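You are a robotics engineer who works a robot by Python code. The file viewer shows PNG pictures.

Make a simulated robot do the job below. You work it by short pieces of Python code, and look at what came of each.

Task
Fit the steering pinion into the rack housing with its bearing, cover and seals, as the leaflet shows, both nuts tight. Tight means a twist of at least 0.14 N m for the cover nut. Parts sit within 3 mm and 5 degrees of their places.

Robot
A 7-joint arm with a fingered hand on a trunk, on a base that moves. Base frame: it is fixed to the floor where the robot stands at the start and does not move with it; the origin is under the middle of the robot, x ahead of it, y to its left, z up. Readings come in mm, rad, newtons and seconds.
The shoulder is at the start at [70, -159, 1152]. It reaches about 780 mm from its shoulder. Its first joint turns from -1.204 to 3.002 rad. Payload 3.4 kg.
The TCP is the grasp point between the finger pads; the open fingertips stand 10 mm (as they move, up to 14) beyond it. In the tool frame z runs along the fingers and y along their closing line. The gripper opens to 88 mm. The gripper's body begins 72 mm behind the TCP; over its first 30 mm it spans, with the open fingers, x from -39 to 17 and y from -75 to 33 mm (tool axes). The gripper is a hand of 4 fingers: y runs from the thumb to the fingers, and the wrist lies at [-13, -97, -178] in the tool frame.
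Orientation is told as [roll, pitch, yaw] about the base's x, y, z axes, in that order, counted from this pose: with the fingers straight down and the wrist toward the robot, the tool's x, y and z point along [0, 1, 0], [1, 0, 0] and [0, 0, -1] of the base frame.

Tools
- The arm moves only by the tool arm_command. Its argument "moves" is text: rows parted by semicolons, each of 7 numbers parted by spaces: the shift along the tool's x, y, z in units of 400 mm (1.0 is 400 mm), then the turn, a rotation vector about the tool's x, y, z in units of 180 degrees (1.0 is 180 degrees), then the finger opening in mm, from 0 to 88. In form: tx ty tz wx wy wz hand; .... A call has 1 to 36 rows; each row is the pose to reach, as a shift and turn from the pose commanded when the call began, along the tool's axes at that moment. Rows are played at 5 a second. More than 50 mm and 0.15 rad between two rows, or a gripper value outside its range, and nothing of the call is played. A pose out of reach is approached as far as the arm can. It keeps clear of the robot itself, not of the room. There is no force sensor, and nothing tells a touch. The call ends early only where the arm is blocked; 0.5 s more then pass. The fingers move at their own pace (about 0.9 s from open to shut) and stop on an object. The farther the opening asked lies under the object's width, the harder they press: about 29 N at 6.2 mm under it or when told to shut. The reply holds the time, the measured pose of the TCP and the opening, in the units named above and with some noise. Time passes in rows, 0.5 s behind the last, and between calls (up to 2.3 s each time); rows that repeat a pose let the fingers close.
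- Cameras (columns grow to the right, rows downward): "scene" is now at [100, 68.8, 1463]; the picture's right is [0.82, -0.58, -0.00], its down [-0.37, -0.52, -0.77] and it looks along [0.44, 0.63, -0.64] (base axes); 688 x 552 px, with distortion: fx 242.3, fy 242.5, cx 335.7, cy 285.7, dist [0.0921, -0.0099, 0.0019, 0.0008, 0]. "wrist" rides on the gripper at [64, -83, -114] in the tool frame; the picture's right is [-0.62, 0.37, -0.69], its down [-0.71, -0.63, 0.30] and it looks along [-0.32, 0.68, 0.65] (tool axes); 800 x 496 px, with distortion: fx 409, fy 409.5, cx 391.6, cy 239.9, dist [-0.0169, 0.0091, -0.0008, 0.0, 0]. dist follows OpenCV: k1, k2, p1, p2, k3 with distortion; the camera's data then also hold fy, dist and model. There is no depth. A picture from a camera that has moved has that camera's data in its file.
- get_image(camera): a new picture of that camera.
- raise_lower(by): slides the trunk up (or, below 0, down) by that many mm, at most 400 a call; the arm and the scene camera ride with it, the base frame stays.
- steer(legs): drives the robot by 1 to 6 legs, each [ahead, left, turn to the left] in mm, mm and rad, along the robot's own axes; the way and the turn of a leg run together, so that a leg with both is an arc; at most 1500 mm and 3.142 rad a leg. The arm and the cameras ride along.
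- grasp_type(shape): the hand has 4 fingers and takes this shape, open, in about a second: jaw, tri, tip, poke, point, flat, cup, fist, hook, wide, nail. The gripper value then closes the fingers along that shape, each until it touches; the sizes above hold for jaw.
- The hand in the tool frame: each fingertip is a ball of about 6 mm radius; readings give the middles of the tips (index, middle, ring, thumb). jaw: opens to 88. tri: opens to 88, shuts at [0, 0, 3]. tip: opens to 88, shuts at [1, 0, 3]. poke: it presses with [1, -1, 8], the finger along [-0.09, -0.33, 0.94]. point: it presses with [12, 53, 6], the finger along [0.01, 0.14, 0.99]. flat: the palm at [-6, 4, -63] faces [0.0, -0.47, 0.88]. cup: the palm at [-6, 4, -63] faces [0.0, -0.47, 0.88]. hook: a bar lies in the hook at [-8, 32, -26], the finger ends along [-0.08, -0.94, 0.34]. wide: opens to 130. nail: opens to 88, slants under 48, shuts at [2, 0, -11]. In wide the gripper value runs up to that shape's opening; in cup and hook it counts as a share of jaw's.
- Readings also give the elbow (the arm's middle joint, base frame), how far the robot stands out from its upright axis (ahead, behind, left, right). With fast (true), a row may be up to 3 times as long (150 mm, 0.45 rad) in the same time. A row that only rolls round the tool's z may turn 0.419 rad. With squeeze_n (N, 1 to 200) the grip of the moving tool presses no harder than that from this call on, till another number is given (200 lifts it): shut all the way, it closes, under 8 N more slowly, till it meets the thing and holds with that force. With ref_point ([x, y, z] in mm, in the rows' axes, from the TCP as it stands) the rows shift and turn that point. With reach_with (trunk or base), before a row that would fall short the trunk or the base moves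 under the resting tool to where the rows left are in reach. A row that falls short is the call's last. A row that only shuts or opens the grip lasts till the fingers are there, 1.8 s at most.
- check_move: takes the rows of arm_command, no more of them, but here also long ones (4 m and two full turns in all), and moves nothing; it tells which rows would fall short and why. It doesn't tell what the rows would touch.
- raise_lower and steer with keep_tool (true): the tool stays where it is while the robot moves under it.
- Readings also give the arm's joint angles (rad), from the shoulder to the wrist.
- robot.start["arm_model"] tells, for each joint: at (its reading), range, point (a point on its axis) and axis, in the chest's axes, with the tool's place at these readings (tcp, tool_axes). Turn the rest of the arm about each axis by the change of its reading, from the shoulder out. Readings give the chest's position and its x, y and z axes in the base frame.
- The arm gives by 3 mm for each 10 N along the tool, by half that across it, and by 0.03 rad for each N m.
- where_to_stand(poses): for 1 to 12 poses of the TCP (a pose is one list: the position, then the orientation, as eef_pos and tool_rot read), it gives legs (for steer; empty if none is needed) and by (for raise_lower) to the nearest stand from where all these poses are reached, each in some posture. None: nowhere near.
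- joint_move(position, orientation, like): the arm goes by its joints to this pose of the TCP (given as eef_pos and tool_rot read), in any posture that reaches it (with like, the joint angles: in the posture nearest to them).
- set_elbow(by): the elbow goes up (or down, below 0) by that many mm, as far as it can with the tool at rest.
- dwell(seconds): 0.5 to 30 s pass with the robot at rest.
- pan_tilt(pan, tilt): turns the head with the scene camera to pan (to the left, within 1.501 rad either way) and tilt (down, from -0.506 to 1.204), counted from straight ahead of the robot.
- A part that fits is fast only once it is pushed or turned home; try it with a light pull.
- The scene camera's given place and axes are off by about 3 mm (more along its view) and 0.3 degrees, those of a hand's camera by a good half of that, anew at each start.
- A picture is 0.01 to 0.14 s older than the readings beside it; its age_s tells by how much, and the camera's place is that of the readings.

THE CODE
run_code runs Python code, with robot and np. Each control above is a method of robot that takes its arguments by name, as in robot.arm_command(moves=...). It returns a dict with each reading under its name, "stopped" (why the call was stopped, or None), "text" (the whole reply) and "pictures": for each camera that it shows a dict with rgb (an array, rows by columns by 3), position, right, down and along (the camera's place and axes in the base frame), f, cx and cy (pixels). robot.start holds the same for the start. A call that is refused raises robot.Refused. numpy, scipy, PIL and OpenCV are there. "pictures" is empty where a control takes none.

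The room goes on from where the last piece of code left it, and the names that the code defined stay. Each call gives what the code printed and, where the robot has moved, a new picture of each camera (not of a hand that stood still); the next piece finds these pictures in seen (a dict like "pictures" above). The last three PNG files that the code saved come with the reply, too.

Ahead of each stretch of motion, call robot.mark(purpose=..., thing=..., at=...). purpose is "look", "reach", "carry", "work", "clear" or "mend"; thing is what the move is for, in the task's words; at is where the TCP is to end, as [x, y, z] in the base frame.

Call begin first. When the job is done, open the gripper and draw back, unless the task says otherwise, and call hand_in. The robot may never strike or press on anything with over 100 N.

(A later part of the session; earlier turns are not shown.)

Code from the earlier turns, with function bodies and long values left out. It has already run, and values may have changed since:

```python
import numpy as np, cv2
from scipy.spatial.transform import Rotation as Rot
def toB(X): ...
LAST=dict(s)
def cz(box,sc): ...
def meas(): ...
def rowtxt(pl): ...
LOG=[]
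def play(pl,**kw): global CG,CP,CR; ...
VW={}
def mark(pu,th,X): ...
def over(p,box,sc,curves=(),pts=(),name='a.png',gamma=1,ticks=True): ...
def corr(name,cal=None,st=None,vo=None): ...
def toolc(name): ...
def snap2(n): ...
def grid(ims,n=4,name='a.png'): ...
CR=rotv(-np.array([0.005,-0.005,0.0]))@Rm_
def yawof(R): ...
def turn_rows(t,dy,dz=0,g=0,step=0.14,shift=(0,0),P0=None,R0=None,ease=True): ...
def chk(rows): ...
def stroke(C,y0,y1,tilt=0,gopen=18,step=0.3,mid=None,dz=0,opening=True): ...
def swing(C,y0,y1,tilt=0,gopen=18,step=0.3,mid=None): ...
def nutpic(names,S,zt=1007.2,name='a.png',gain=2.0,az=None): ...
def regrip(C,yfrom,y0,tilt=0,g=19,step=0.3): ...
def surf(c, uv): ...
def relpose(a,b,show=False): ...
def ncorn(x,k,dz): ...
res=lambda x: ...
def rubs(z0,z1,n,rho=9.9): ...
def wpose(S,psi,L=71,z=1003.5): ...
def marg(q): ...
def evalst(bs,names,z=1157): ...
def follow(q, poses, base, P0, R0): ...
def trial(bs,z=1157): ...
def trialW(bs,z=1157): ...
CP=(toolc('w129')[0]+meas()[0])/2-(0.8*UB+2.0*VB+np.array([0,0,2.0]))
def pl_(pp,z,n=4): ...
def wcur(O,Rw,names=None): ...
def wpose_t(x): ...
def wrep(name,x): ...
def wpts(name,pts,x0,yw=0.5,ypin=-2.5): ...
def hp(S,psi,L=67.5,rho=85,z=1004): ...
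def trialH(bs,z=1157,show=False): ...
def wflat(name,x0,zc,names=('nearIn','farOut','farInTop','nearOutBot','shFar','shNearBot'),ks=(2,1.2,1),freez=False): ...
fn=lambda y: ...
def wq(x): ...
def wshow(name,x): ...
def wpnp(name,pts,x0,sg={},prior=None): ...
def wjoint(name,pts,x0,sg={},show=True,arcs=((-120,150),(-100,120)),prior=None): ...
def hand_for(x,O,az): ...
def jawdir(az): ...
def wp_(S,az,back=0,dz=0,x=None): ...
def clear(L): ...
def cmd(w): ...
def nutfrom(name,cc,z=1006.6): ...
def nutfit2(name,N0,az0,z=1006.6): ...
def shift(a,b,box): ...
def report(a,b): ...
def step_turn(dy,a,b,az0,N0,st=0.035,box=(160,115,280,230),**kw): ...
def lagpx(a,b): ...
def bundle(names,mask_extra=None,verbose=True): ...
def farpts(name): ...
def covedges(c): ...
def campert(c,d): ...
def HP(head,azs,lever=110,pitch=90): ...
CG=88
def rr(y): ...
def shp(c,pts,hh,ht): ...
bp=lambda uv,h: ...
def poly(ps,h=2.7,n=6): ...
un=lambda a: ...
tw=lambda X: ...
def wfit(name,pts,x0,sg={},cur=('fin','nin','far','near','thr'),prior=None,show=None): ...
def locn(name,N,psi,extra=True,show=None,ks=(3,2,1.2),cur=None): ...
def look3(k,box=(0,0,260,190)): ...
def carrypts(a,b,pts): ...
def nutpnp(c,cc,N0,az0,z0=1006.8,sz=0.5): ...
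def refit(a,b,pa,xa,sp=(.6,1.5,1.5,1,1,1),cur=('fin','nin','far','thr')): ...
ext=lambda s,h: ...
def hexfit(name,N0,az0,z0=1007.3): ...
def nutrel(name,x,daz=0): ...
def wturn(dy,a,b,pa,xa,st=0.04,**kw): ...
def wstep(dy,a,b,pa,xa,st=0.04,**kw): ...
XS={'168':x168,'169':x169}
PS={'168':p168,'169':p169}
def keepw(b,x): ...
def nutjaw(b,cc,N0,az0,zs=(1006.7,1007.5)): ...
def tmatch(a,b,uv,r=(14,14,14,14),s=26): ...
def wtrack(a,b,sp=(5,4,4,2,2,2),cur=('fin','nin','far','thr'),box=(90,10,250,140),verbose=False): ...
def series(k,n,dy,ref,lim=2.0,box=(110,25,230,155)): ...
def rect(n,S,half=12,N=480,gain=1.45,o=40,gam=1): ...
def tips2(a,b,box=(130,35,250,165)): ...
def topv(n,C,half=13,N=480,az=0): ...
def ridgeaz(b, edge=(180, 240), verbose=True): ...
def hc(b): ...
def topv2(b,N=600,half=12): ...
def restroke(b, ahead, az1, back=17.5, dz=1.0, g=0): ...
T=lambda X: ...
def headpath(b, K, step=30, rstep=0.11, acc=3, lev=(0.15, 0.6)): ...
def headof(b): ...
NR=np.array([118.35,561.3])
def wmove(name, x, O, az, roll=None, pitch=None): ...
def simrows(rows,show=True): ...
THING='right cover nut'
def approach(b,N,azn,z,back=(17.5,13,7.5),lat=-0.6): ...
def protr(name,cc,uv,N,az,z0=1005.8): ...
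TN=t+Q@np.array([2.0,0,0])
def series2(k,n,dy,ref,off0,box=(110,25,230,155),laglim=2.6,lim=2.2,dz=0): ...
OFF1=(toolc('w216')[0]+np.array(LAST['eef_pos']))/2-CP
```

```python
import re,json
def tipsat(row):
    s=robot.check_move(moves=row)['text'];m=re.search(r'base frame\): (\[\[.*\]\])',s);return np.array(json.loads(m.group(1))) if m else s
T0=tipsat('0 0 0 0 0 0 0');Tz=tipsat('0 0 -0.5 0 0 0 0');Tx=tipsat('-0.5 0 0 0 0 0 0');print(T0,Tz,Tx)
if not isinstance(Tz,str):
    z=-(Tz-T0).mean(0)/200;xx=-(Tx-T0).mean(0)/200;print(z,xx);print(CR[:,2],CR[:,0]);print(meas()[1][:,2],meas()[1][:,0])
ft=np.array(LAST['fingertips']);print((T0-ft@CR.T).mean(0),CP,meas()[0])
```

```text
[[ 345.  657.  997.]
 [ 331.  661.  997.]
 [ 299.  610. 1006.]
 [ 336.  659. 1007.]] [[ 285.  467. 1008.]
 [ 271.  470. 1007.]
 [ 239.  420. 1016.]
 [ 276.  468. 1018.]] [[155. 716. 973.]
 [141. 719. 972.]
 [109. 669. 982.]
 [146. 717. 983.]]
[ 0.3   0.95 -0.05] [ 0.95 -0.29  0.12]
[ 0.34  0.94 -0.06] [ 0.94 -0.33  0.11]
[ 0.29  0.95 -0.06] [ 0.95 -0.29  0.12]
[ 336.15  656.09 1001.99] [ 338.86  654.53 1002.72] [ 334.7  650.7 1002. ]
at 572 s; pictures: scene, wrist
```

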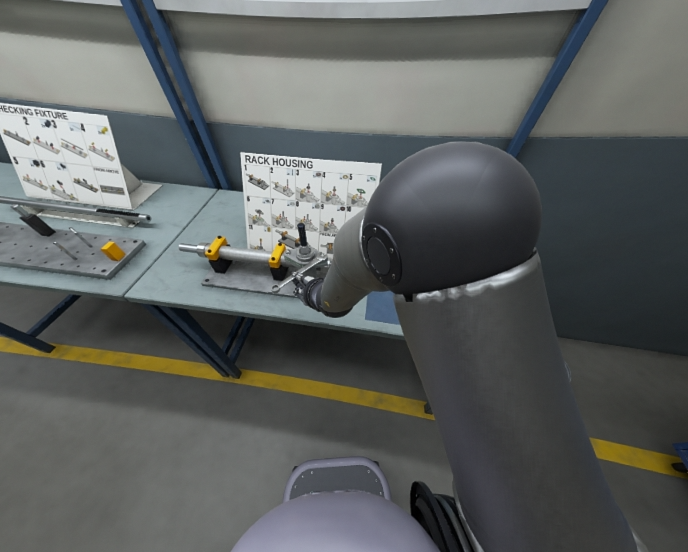

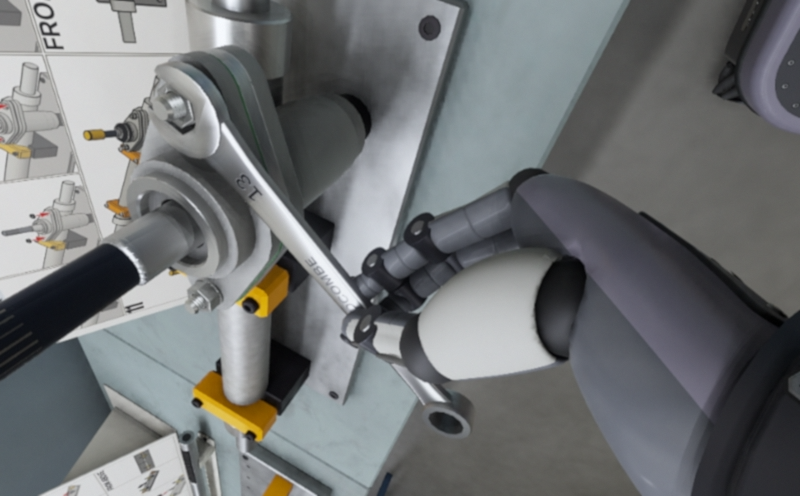

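```python
def truecmd(n=8):
    rng=np.random.default_rng(1);ft=np.array(LAST['fingertips']);A=[];Bq=[]
    for i in range(n):
        d=rng.uniform(-0.9,0.9,3) if i>1 else rng.uniform(-0.01,0.01,3)
        T=tipsat('%.5f %.5f %.5f 0 0 0 %g'%(*d,CG))
        if isinstance(T,str): print(T);continue
        A+=list(ft+400*np.round(d,5));Bq+=list(T)
    A=np.array(A);Bq=np.array(Bq);a,b=A.mean(0),Bq.mean(0);R=Rot.align_vectors(Bq-b,A-a)[0].as_matrix();P=b-R@a
    print('fit rms %.2f'%np.sqrt(((A@R.T+P-Bq)**2).mean()));return P,R
Pc,Rc=truecmd();print(toB(Pc),toB(CP),np.degrees(Rot.from_matrix(Rc@CR.T).as_rotvec()).round(2))
Pm,Rm=meas();print('meas-true cmd (tool)',(Rc.T@(Pm-Pc)).round(1),(Rc.T@(toolc('w219')[0]-Pc)).round(1),np.degrees(Rot.from_matrix(Rc.T@Rm).as_rotvec()).round(2))
```

```text
fit rms 0.36
[  43.01  618.88 1002.03] [  45.21  616.07 1002.72] [ 0.2  -0.56  2.33]
Traceback (most recent call last):
  File "code372", line 12, in <module>
    Pm,Rm=meas();print('meas-true cmd (tool)',(Rc.T@(Pm-Pc)).round(1),(Rc.T@(toolc('w219')[0]-Pc)).round(1),np.degrees(Rot.from_matrix(Rc.T@Rm).as_rotvec()).round(2))
                                                                             ~~~~~^^^^^^^^
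  File "code23", line 9, in toolc
    c=corr(name,cal=np.zeros(6));t,Q=HE();R=Rc(c)@Q.T;return c['position']-R@t,R
                                     ~~^^
  File "code20", line 3, in HE
    L=[camtool(p) for k,p in VW.items() if k[0]=='w']
       ~~~~~~~^^^
  File "code16", line 26, in camtool
    r=p['rd'];P=np.array(r['eef_pos']);R=Rrpy(r['tool_rot']);return R.T@(p['position']-P),R.T@Rc(p)
                                                                                              ~~^^^
TypeError: 'numpy.ndarray' object is not callable
at 572 s; pictures: scene, wrist
```

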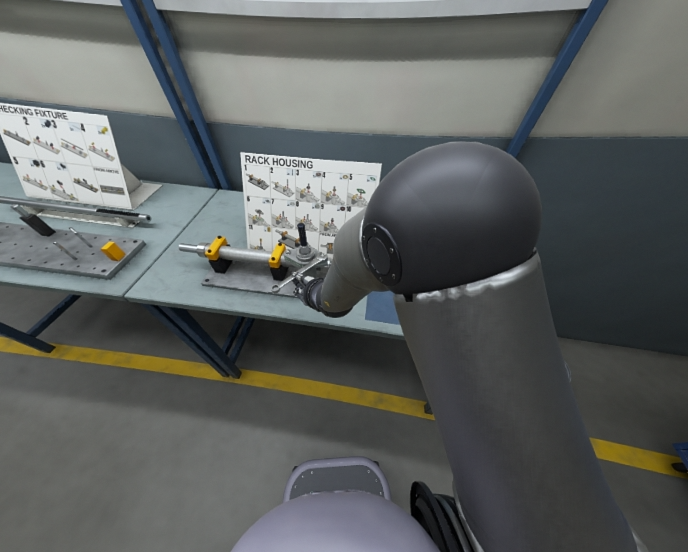

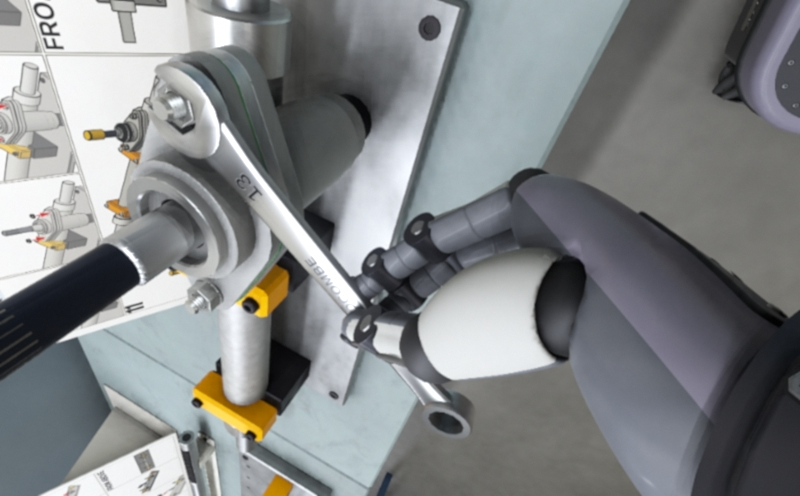

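```python
import linecache
PCMD,RCMD=Pc,Rc
def Rc(p):
    R=np.array([p['right'],p['down'],p['along']],float).T
    u,_,vt=np.linalg.svd(R); return u@vt
PCMD,RCMD=truecmd(16)
Pm,Rm=meas();print('meas-true cmd (tool)',(RCMD.T@(Pm-PCMD)).round(1),(RCMD.T@(toolc('w219')[0]-PCMD)).round(1),np.degrees(Rot.from_matrix(RCMD.T@Rm).as_rotvec()).round(2))
CP,CR=PCMD.copy(),RCMD.copy();VW['w219']['CP'],VW['w219']['CR']=CP.copy(),CR.copy()
# all global function names, to avoid overwriting them
import types
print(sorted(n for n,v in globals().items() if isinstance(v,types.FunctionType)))
```

```text
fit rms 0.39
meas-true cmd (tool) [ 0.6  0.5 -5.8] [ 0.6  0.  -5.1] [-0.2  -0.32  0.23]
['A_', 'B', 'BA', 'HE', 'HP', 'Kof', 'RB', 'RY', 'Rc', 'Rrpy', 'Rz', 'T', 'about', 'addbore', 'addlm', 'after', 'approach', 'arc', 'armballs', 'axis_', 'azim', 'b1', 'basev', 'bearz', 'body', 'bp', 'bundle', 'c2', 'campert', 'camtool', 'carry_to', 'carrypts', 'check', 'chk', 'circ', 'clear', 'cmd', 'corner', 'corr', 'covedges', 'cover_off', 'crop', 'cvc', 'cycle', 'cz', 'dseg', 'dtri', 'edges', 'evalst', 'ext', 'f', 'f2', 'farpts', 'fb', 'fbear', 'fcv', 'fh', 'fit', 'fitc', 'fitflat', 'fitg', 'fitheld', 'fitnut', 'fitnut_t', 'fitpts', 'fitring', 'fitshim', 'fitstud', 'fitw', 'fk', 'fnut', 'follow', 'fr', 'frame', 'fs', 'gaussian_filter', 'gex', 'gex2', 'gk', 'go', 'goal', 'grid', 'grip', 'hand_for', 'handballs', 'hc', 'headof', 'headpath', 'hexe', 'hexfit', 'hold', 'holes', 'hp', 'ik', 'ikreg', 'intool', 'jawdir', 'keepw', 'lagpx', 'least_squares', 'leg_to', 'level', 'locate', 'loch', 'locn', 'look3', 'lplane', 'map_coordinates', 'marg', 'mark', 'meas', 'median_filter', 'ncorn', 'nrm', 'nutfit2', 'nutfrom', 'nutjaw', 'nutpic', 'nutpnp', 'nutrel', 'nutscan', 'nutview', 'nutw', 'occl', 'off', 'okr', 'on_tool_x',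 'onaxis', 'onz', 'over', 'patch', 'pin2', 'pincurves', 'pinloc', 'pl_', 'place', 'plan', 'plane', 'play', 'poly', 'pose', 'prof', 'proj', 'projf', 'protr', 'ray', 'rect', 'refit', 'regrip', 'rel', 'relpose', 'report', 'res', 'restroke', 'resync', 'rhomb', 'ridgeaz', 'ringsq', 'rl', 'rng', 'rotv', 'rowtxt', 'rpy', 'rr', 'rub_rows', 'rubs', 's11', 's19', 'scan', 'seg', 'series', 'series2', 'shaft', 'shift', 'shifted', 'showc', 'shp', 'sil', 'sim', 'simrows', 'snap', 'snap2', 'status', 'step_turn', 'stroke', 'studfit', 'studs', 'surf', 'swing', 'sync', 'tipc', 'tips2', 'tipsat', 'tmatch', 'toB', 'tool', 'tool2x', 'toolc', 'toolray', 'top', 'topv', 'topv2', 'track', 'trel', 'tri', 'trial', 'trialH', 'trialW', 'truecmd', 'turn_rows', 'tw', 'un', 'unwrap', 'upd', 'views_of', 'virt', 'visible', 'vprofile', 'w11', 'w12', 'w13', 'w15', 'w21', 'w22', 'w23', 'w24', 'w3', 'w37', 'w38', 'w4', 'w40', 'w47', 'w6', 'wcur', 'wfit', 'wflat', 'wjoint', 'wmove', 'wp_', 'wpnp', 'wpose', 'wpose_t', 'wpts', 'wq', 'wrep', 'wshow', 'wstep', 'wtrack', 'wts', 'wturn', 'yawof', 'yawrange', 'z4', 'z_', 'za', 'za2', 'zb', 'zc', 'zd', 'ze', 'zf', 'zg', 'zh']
at 572 s; pictures: scene, wrist
```

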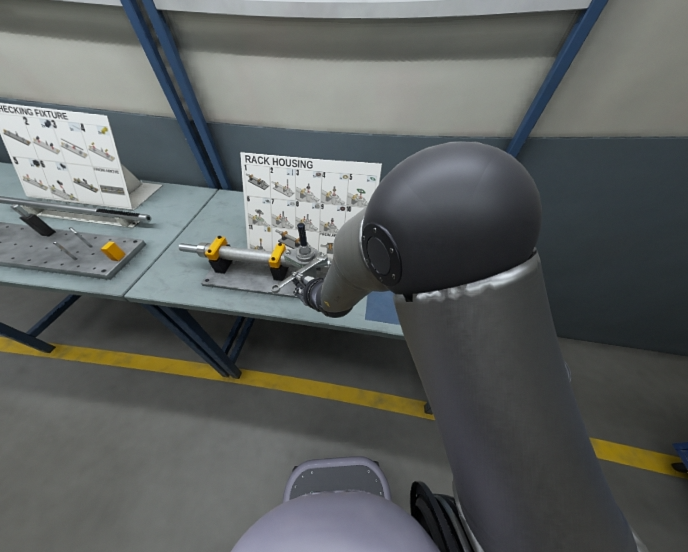

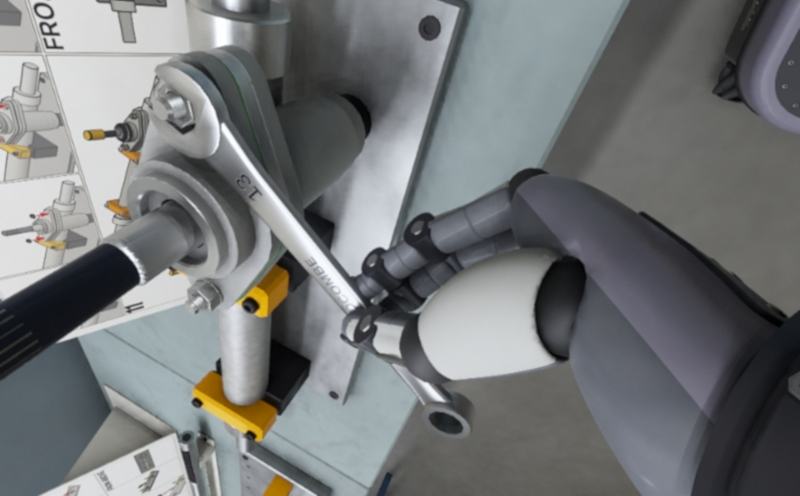

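```python
t,Q=wq(XS['219']);P,R=toolc('w219');TN=CR.T@(P+R@(t+Q@np.array([2.0,0,0]))-CP);print(TN)
rows=turn_rows(TN,4.6,step=0.045);chk(rows);mark('work',THING,rows[-1][0]);r=play(rows);snap2('220');print(LAST['fingertips'],[l for l in r['text'].split('\n') if 'reach' in l])
P,R=toolc('w220');print((CR.T@(P-CP)).round(1),(CR.T@(meas()[0]-CP)).round(1))
wtrack('219','220',sp=(1,2,4,1.5,3,1.5),box=None)
tips2('219','220',box=(110,35,230,165))
```

```text
[95.13  7.25 -0.64]
3 every row is in reach
t 573.4 tcp [  38.34  612.42 1003.  ] meas-cmd [-0.2  -0.27  0.92] rot [0.0012, 0.0031, -0.0051] w 0.1 q [2.515, -0.194, 0.335, 2.068, 2.698, -0.468, 0.019] chest z 1157.5
[[8.1, 5.8, 3.7], [-6.9, 4.2, 3.1], [-21.2, -3.2, -54.8], [0.4, -5.0, 2.9]] []
[-0.7 -1.6  0.4] [ 0.1 -0.9 -0.4]
res [-0.3, -0.0, -0.2, -0.0, -0.1, 0.4, 6.3, 7.9, 0.1, -0.3] edge med 0.26 sd [0.09 0.46 0.63 0.4  0.31 0.26]
w220 x [92.66, 8.14, 0.07, 1.01, 1.79, 5.46] | at pinch [ 2.4 -0.5  2.8] lever 90.7 | head [ 115.7   562.48 1006.24] jaw az -20.3 pitch 1.3 roll 1.7
at 573 s; pictures: scene, wrist, a.png
```

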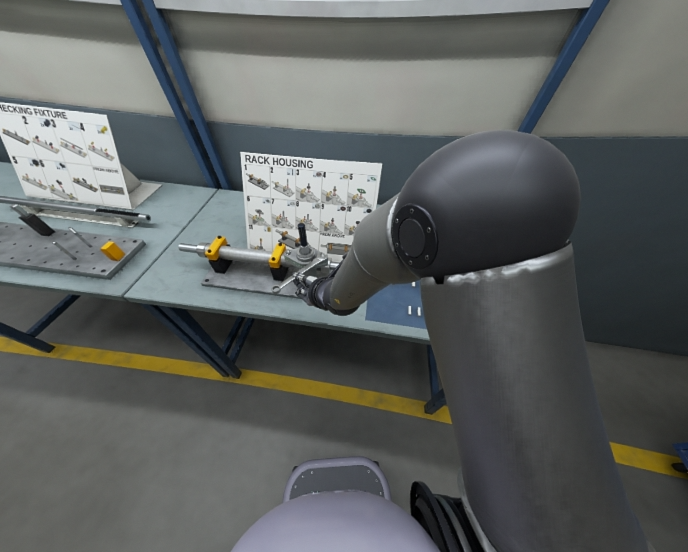

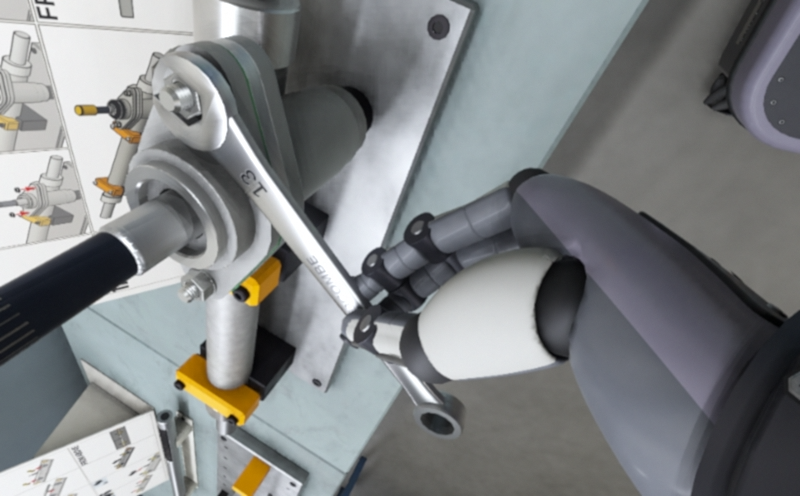

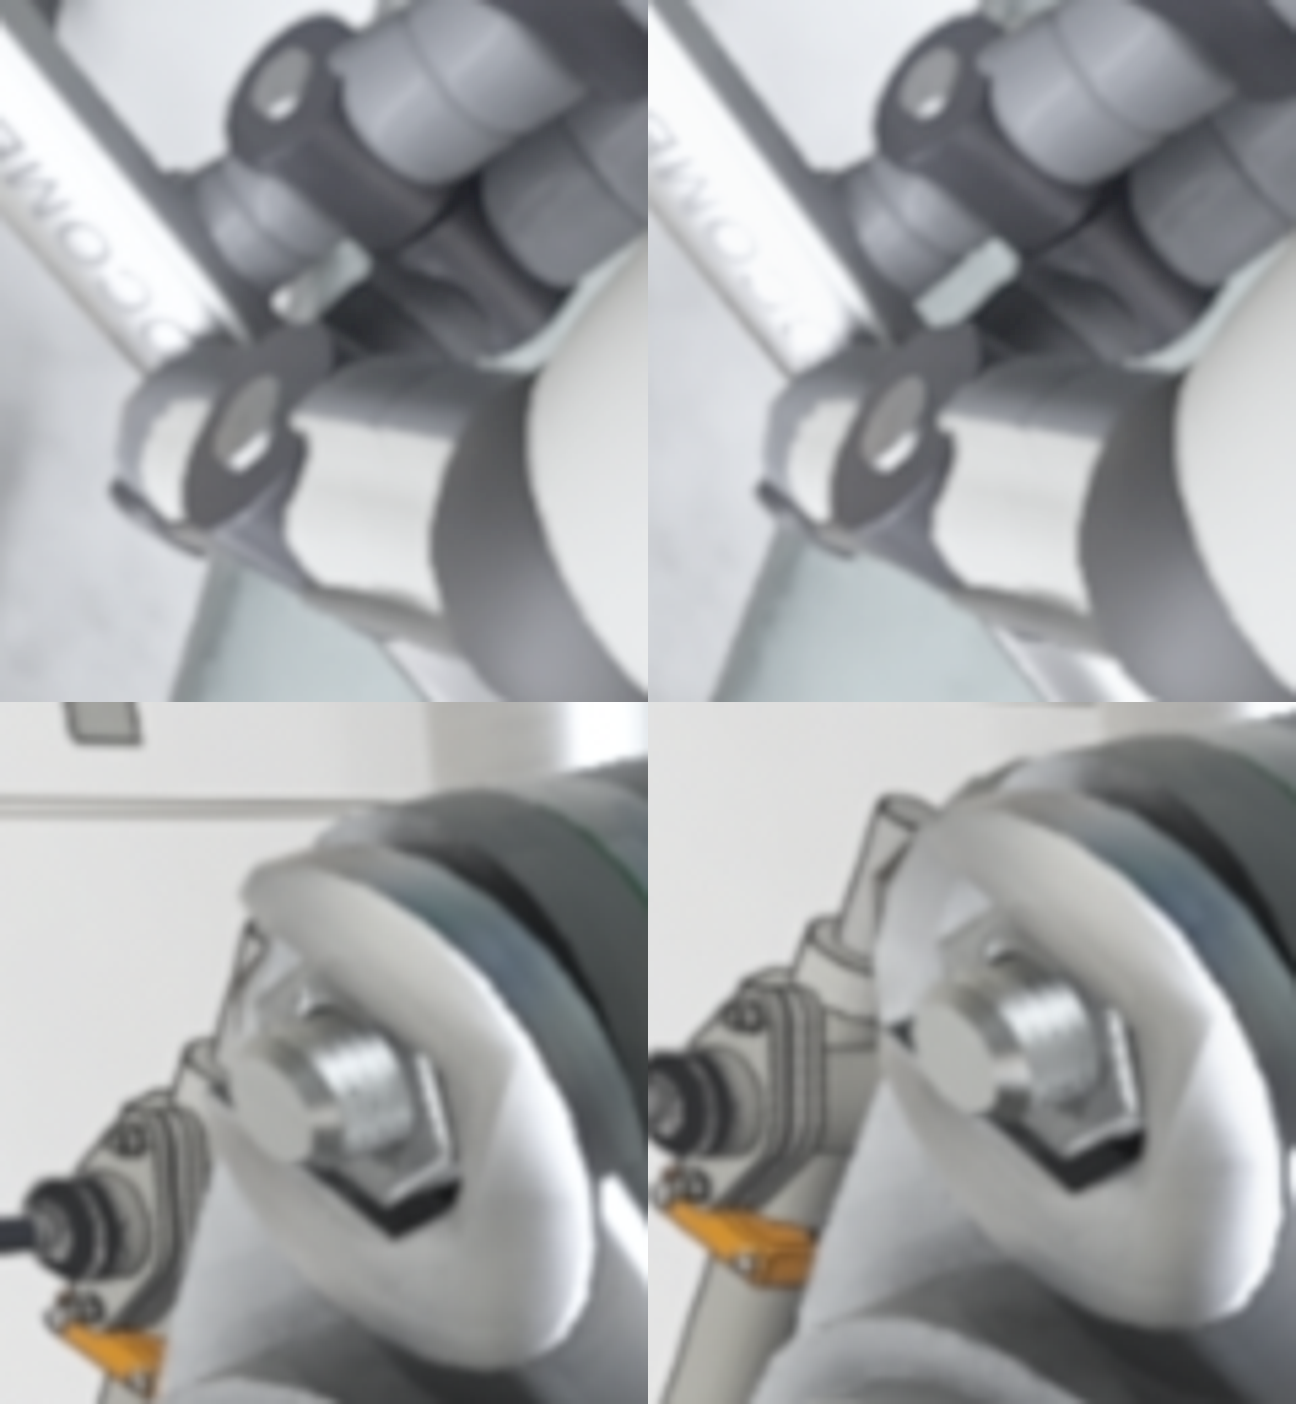

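```python
rows=restroke('220',2.0,41.2,back=18.5,dz=-0.5)
for r_ in rows: print(toB(r_[0]),toB(r_[0]+r_[1]@wq(XS['220'])[0]))
print(robot.check_move(moves=rowtxt(rows))['text'])
```

```text
[  34.69  614.19 1001.92] [ 112.51  563.34 1005.04]
[  30.85  615.69 1001.81] [ 108.67  564.84 1004.93]
[  27.01  617.19 1001.69] [ 104.83  566.34 1004.82]
[  23.16  618.69 1001.58] [ 100.99  567.84 1004.71]
[  19.88  612.93 1001.69] [ 100.6   566.81 1004.71]
[  14.37  600.88 1001.92] [ 100.01  564.69 1004.71]
[  10.34  588.25 1002.14] [  99.68  562.51 1004.71]
[   7.84  575.24 1002.36] [  99.62  560.3  1004.71]
[   6.9   562.02 1002.59] [  99.81  558.11 1004.71]
[   7.55  548.78 1002.81] [ 100.27  555.96 1004.71]
[   9.76  535.71 1003.03] [ 100.97  553.87 1004.72]
[  13.52  522.99 1003.25] [ 101.92  551.89 1004.72]
[  18.76  510.82 1003.48] [ 103.1   550.03 1004.72]
[  21.92  504.99 1003.59] [ 103.77  549.16 1004.72]
every row is in reach
fingertips at the last pose, as now bent (base frame): [[359.0, 551.0, 999.0], [349.0, 539.0, 998.0], [383.0, 490.0, 1006.0], [353.0, 544.0, 1009.0]]
at 573 s; pictures: scene, wrist
```

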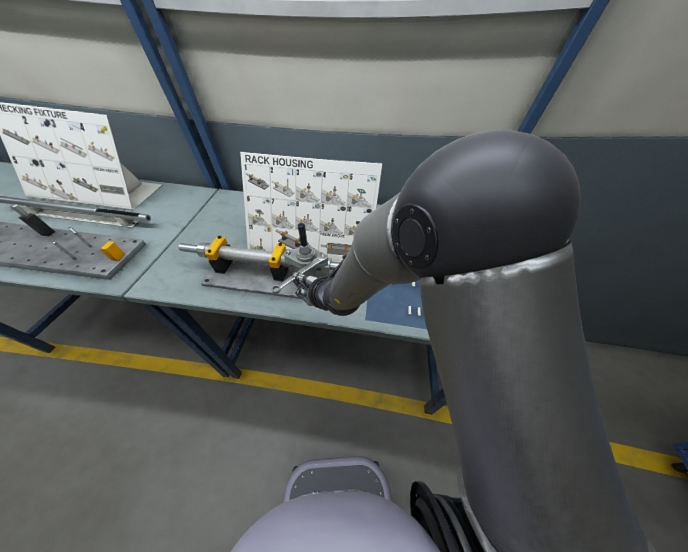

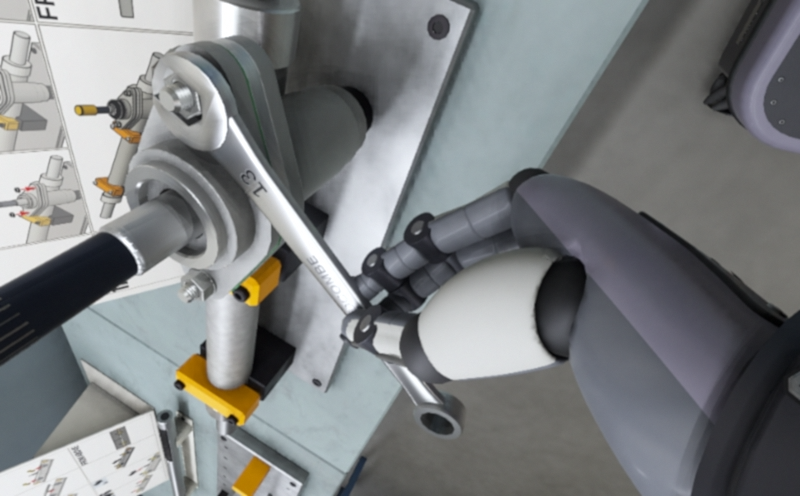

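```python
mark('work',THING,rows[-1][0]);r=play(rows);snap2('221');print(LAST['fingertips'],[l for l in r['text'].split('\n') if 'reach' in l])
PS['209'];wtrack('209','221',sp=(1.5,3,4,2,3,2),box=(70,5,240,150),verbose=True)
```

```text
t 576.9 tcp [  22.16  504.67 1004.3 ] meas-cmd [ 0.24 -0.31  0.71] rot [-0.0021, -0.0037, 0.0047] w 0.1 q [2.253, 0.236, 0.089, 1.559, 0.712, -1.131, 0.684] chest z 1157.6
[[7.5, 4.5, 2.2], [-7.9, 4.0, 2.9], [-21.2, -3.2, -54.8], [0.4, -4.1, 2.3]] []
three [-4.19  2.61  0.88] one [-3.97  2.07  0.92] hl [-5.85  3.02  0.96] E [-2.21  1.08  0.87] ring [ 4.35 -2.87  0.93] res [-0.1, 0.1, -0.0, 0.2, 0.1, 0.2, 0.1, -0.4, 0.2, -0.2] edge med 0.36 sd [0.09 0.56 0.74 0.47 0.36 0.3 ]
w221 x [92.56, 8.97, 3.69, 4.73, 0.39, 5.33] | at pinch [2.4 0.5 4. ] lever 90.6 | head [ 100.85  553.9  1004.61] jaw az 43.1 pitch 0.4 roll -3.4
at 577 s; pictures: scene, wrist, a.png
```

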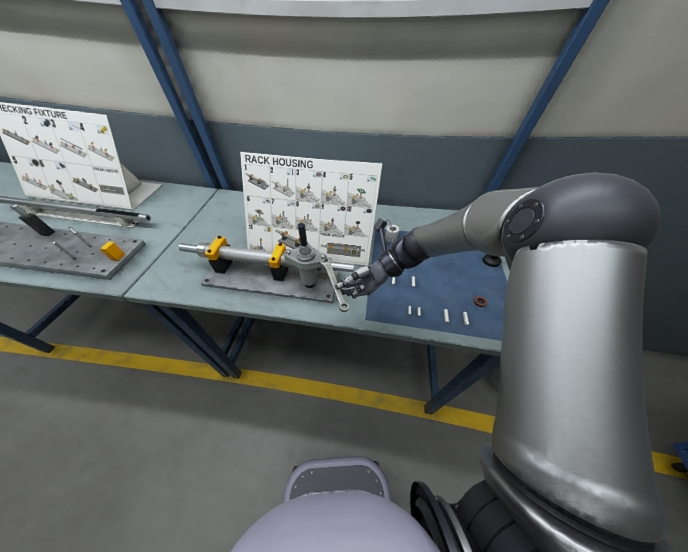

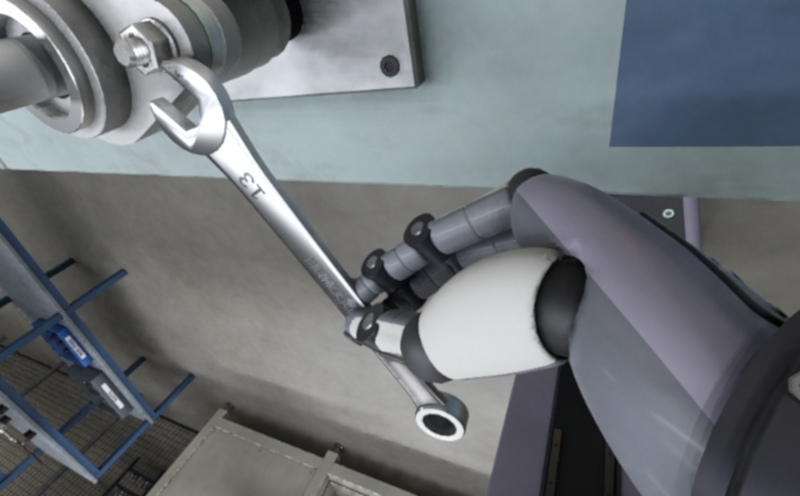

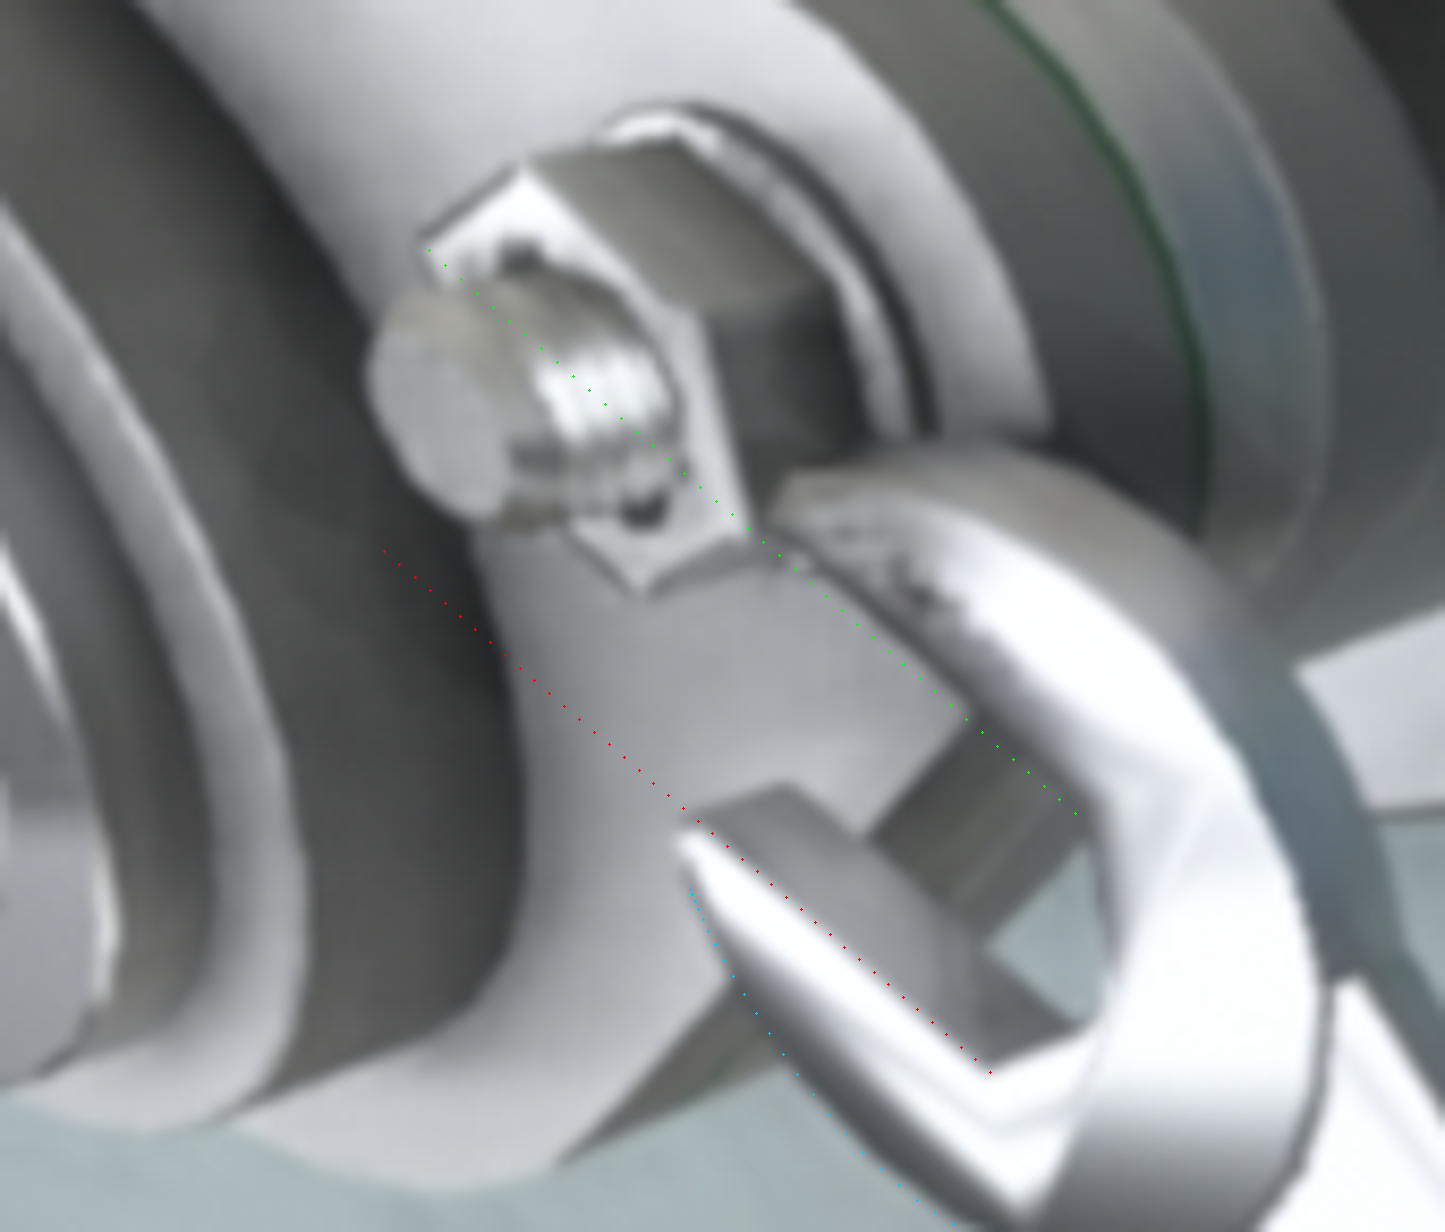

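```python
f=cz((70,5,240,150),8.5)
cc={120:f(640,598),180:f(750,540),240:f(692,315),300:f(525,165),0:f(420,240)}
out=nutjaw('221',cc,NR,40,zs=(1005.3,1006.1))
protr('w221',cc,f(440,410),NR,40)
tips2('220','221')
```

```text
nut [ 118.29  564.11 1005.3    41.92    7.46] res [ 0.2  0.2 -0.5 -0.3  0.   0.4 -0.1 -0.3  0.3 -0.   0.   0.2]
   nut in jaw frame [19.72 -4.44  0.51]
nut [ 118.32  562.97 1006.1    41.92    7.41] res [ 0.2  0.3 -0.4 -0.2  0.   0.3 -0.1 -0.3  0.3 -0.1  0.   0. ]
   nut in jaw frame [18.98 -5.25  1.38]
nut [ 118.31  563.4  1005.8    41.92    7.43] res [ 0.2  0.3 -0.4 -0.3  0.   0.3 -0.1 -0.3  0.3 -0.   0.   0.1]
protrusion 5.72 [0.4 1.7]
at 577 s; pictures: a.png
```

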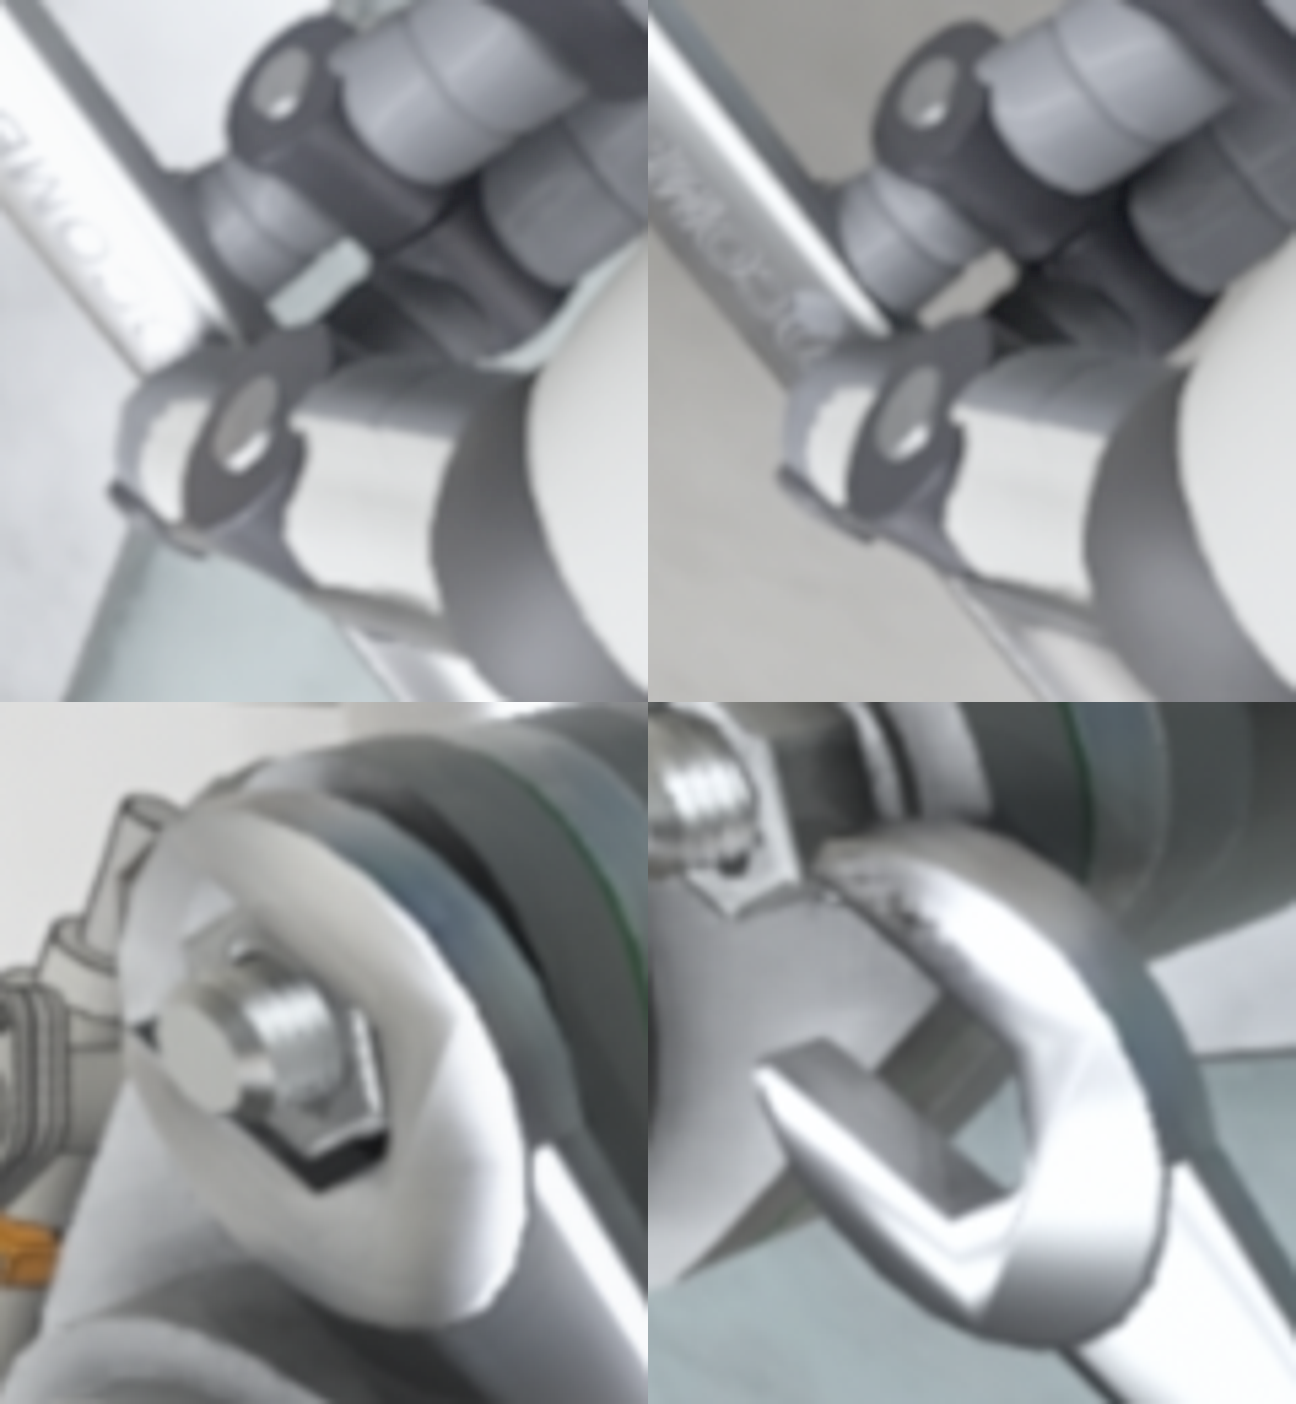

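```python
rows=approach('221',(118.3,562.6),41.9,1004.6,back=(18.5,16.5,12,7.5),lat=-1.0);print([toB(r[0]) for r in rows]);chk(rows)
mark('work',THING,rows[-1][0]);play(rows);snap2('222');print(LAST['fingertips'])
wtrack('221','222',sp=(1.5,2,2.5,1.5,1.5,1.5),box=(85,20,245,160),verbose=True)
```

```text
[array([  26.24,  500.64, 1004.42]), array([  27.73,  501.98, 1004.42]), array([  31.08,  504.98, 1004.42]), array([  34.43,  507.99, 1004.42])]
4 every row is in reach
t 578.3 tcp [  30.41  506.19 1003.9 ] meas-cmd [-4.01 -1.8  -0.52] rot [0.0004, 0.0024, 0.0004] w 0.1 q [2.253, 0.197, 0.079, 1.515, 0.696, -1.133, 0.73] chest z 1156.5
[[7.8, 3.4, 2.9], [-7.9, 4.0, 2.9], [-21.2, -3.2, -54.8], [-2.1, -4.4, 2.5]]
three [9.29 5.89 0.94] one [8.88 6.02 0.98] hl [10.94  6.74  0.99] E [6.92 6.05 0.97] ring [3.07 8.07 0.94] res [-0.0, 0.1, -0.0, -0.1, -0.0, 0.1, -0.0, -0.0, 0.1, -0.2] edge med 0.26 sd [0.08 0.39 0.53 0.43 0.27 0.23]
w222 x [89.09, 10.43, 3.37, 4.3, 0.5, 6.48] | at pinch [2.4 0.6 3.8] lever 87.3 | head [ 106.76  550.44 1003.07] jaw az 42.9 pitch -1.2 roll 0.2
at 578 s; pictures: scene, wrist, a.png
```

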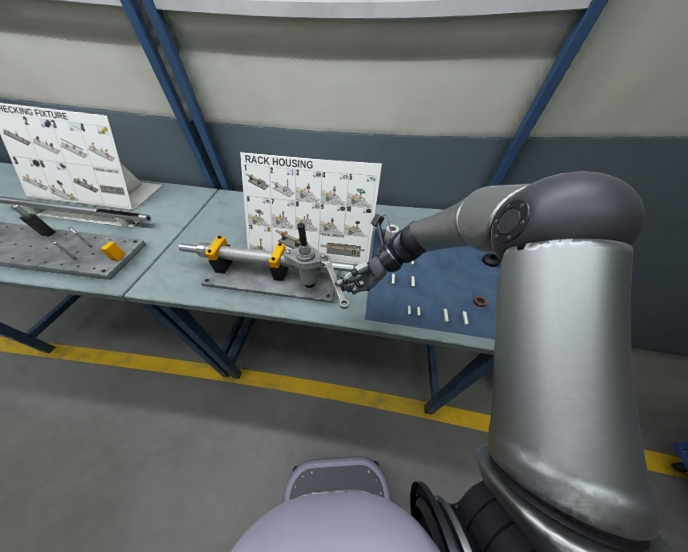

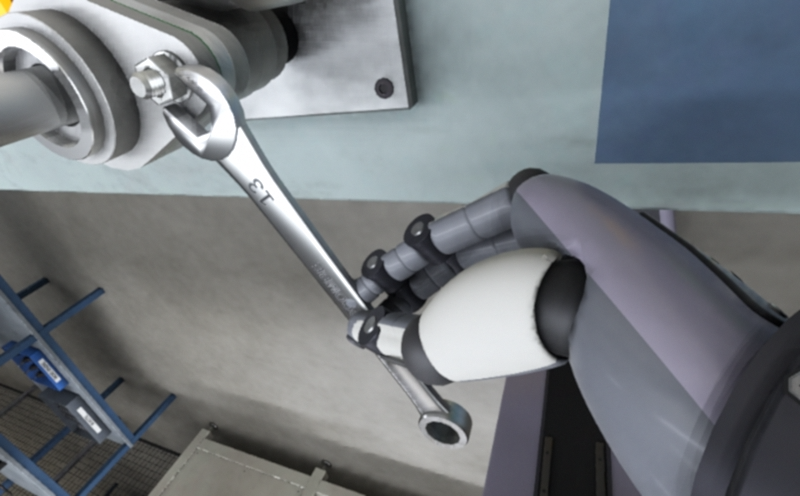

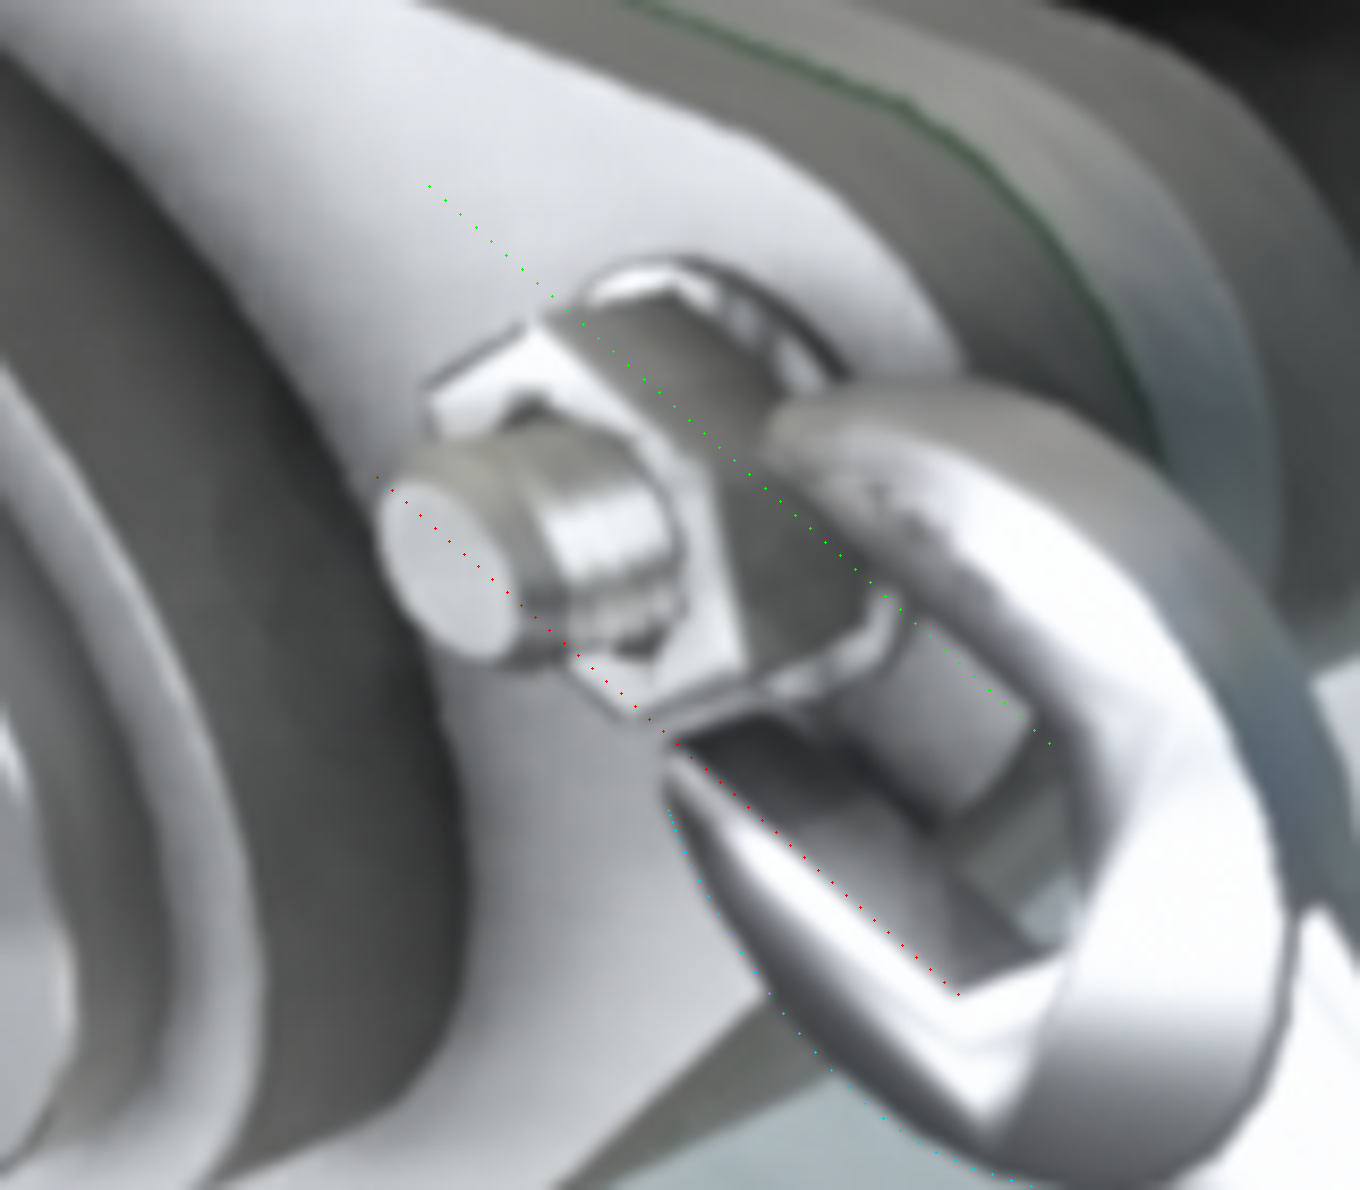

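```python
f=cz((85,20,245,160),8.5)
cc={120:f(630,722),180:f(752,675),240:f(698,475),300:f(538,318),0:f(425,395)}
out=nutjaw('222',cc,NR,40,zs=(1005.3,1006.1,1006.9))
tips2('221','222')
print((CR.T@(toolc('w222')[0]-CP)).round(1),(CR.T@(meas()[0]-CP)).round(1))
```

```text
nut [ 117.43  562.28 1005.3    41.94    7.46] res [ 0.1  0.7 -1.  -0.3  0.5 -0.6  0.1  0.6  0.3 -0.5  0.   0.2]
   nut in jaw frame [15.83  1.42  2.55]
nut [ 117.52  561.26 1006.1    41.94    7.41] res [ 0.1  0.8 -0.9 -0.2  0.5 -0.6  0.1  0.6  0.2 -0.5  0.   0.1]
   nut in jaw frame [15.19  0.61  3.34]
nut [ 117.61  560.24 1006.9    41.94    7.37] res [ 0.1  0.8 -0.9 -0.2  0.5 -0.7  0.1  0.5  0.2 -0.5 -0.  -0.1]
   nut in jaw frame [14.54 -0.19  4.13]
[-5.7 -1.6 -0.4] [-4.4  0.1  0.4]
at 578 s; pictures: a.png
```

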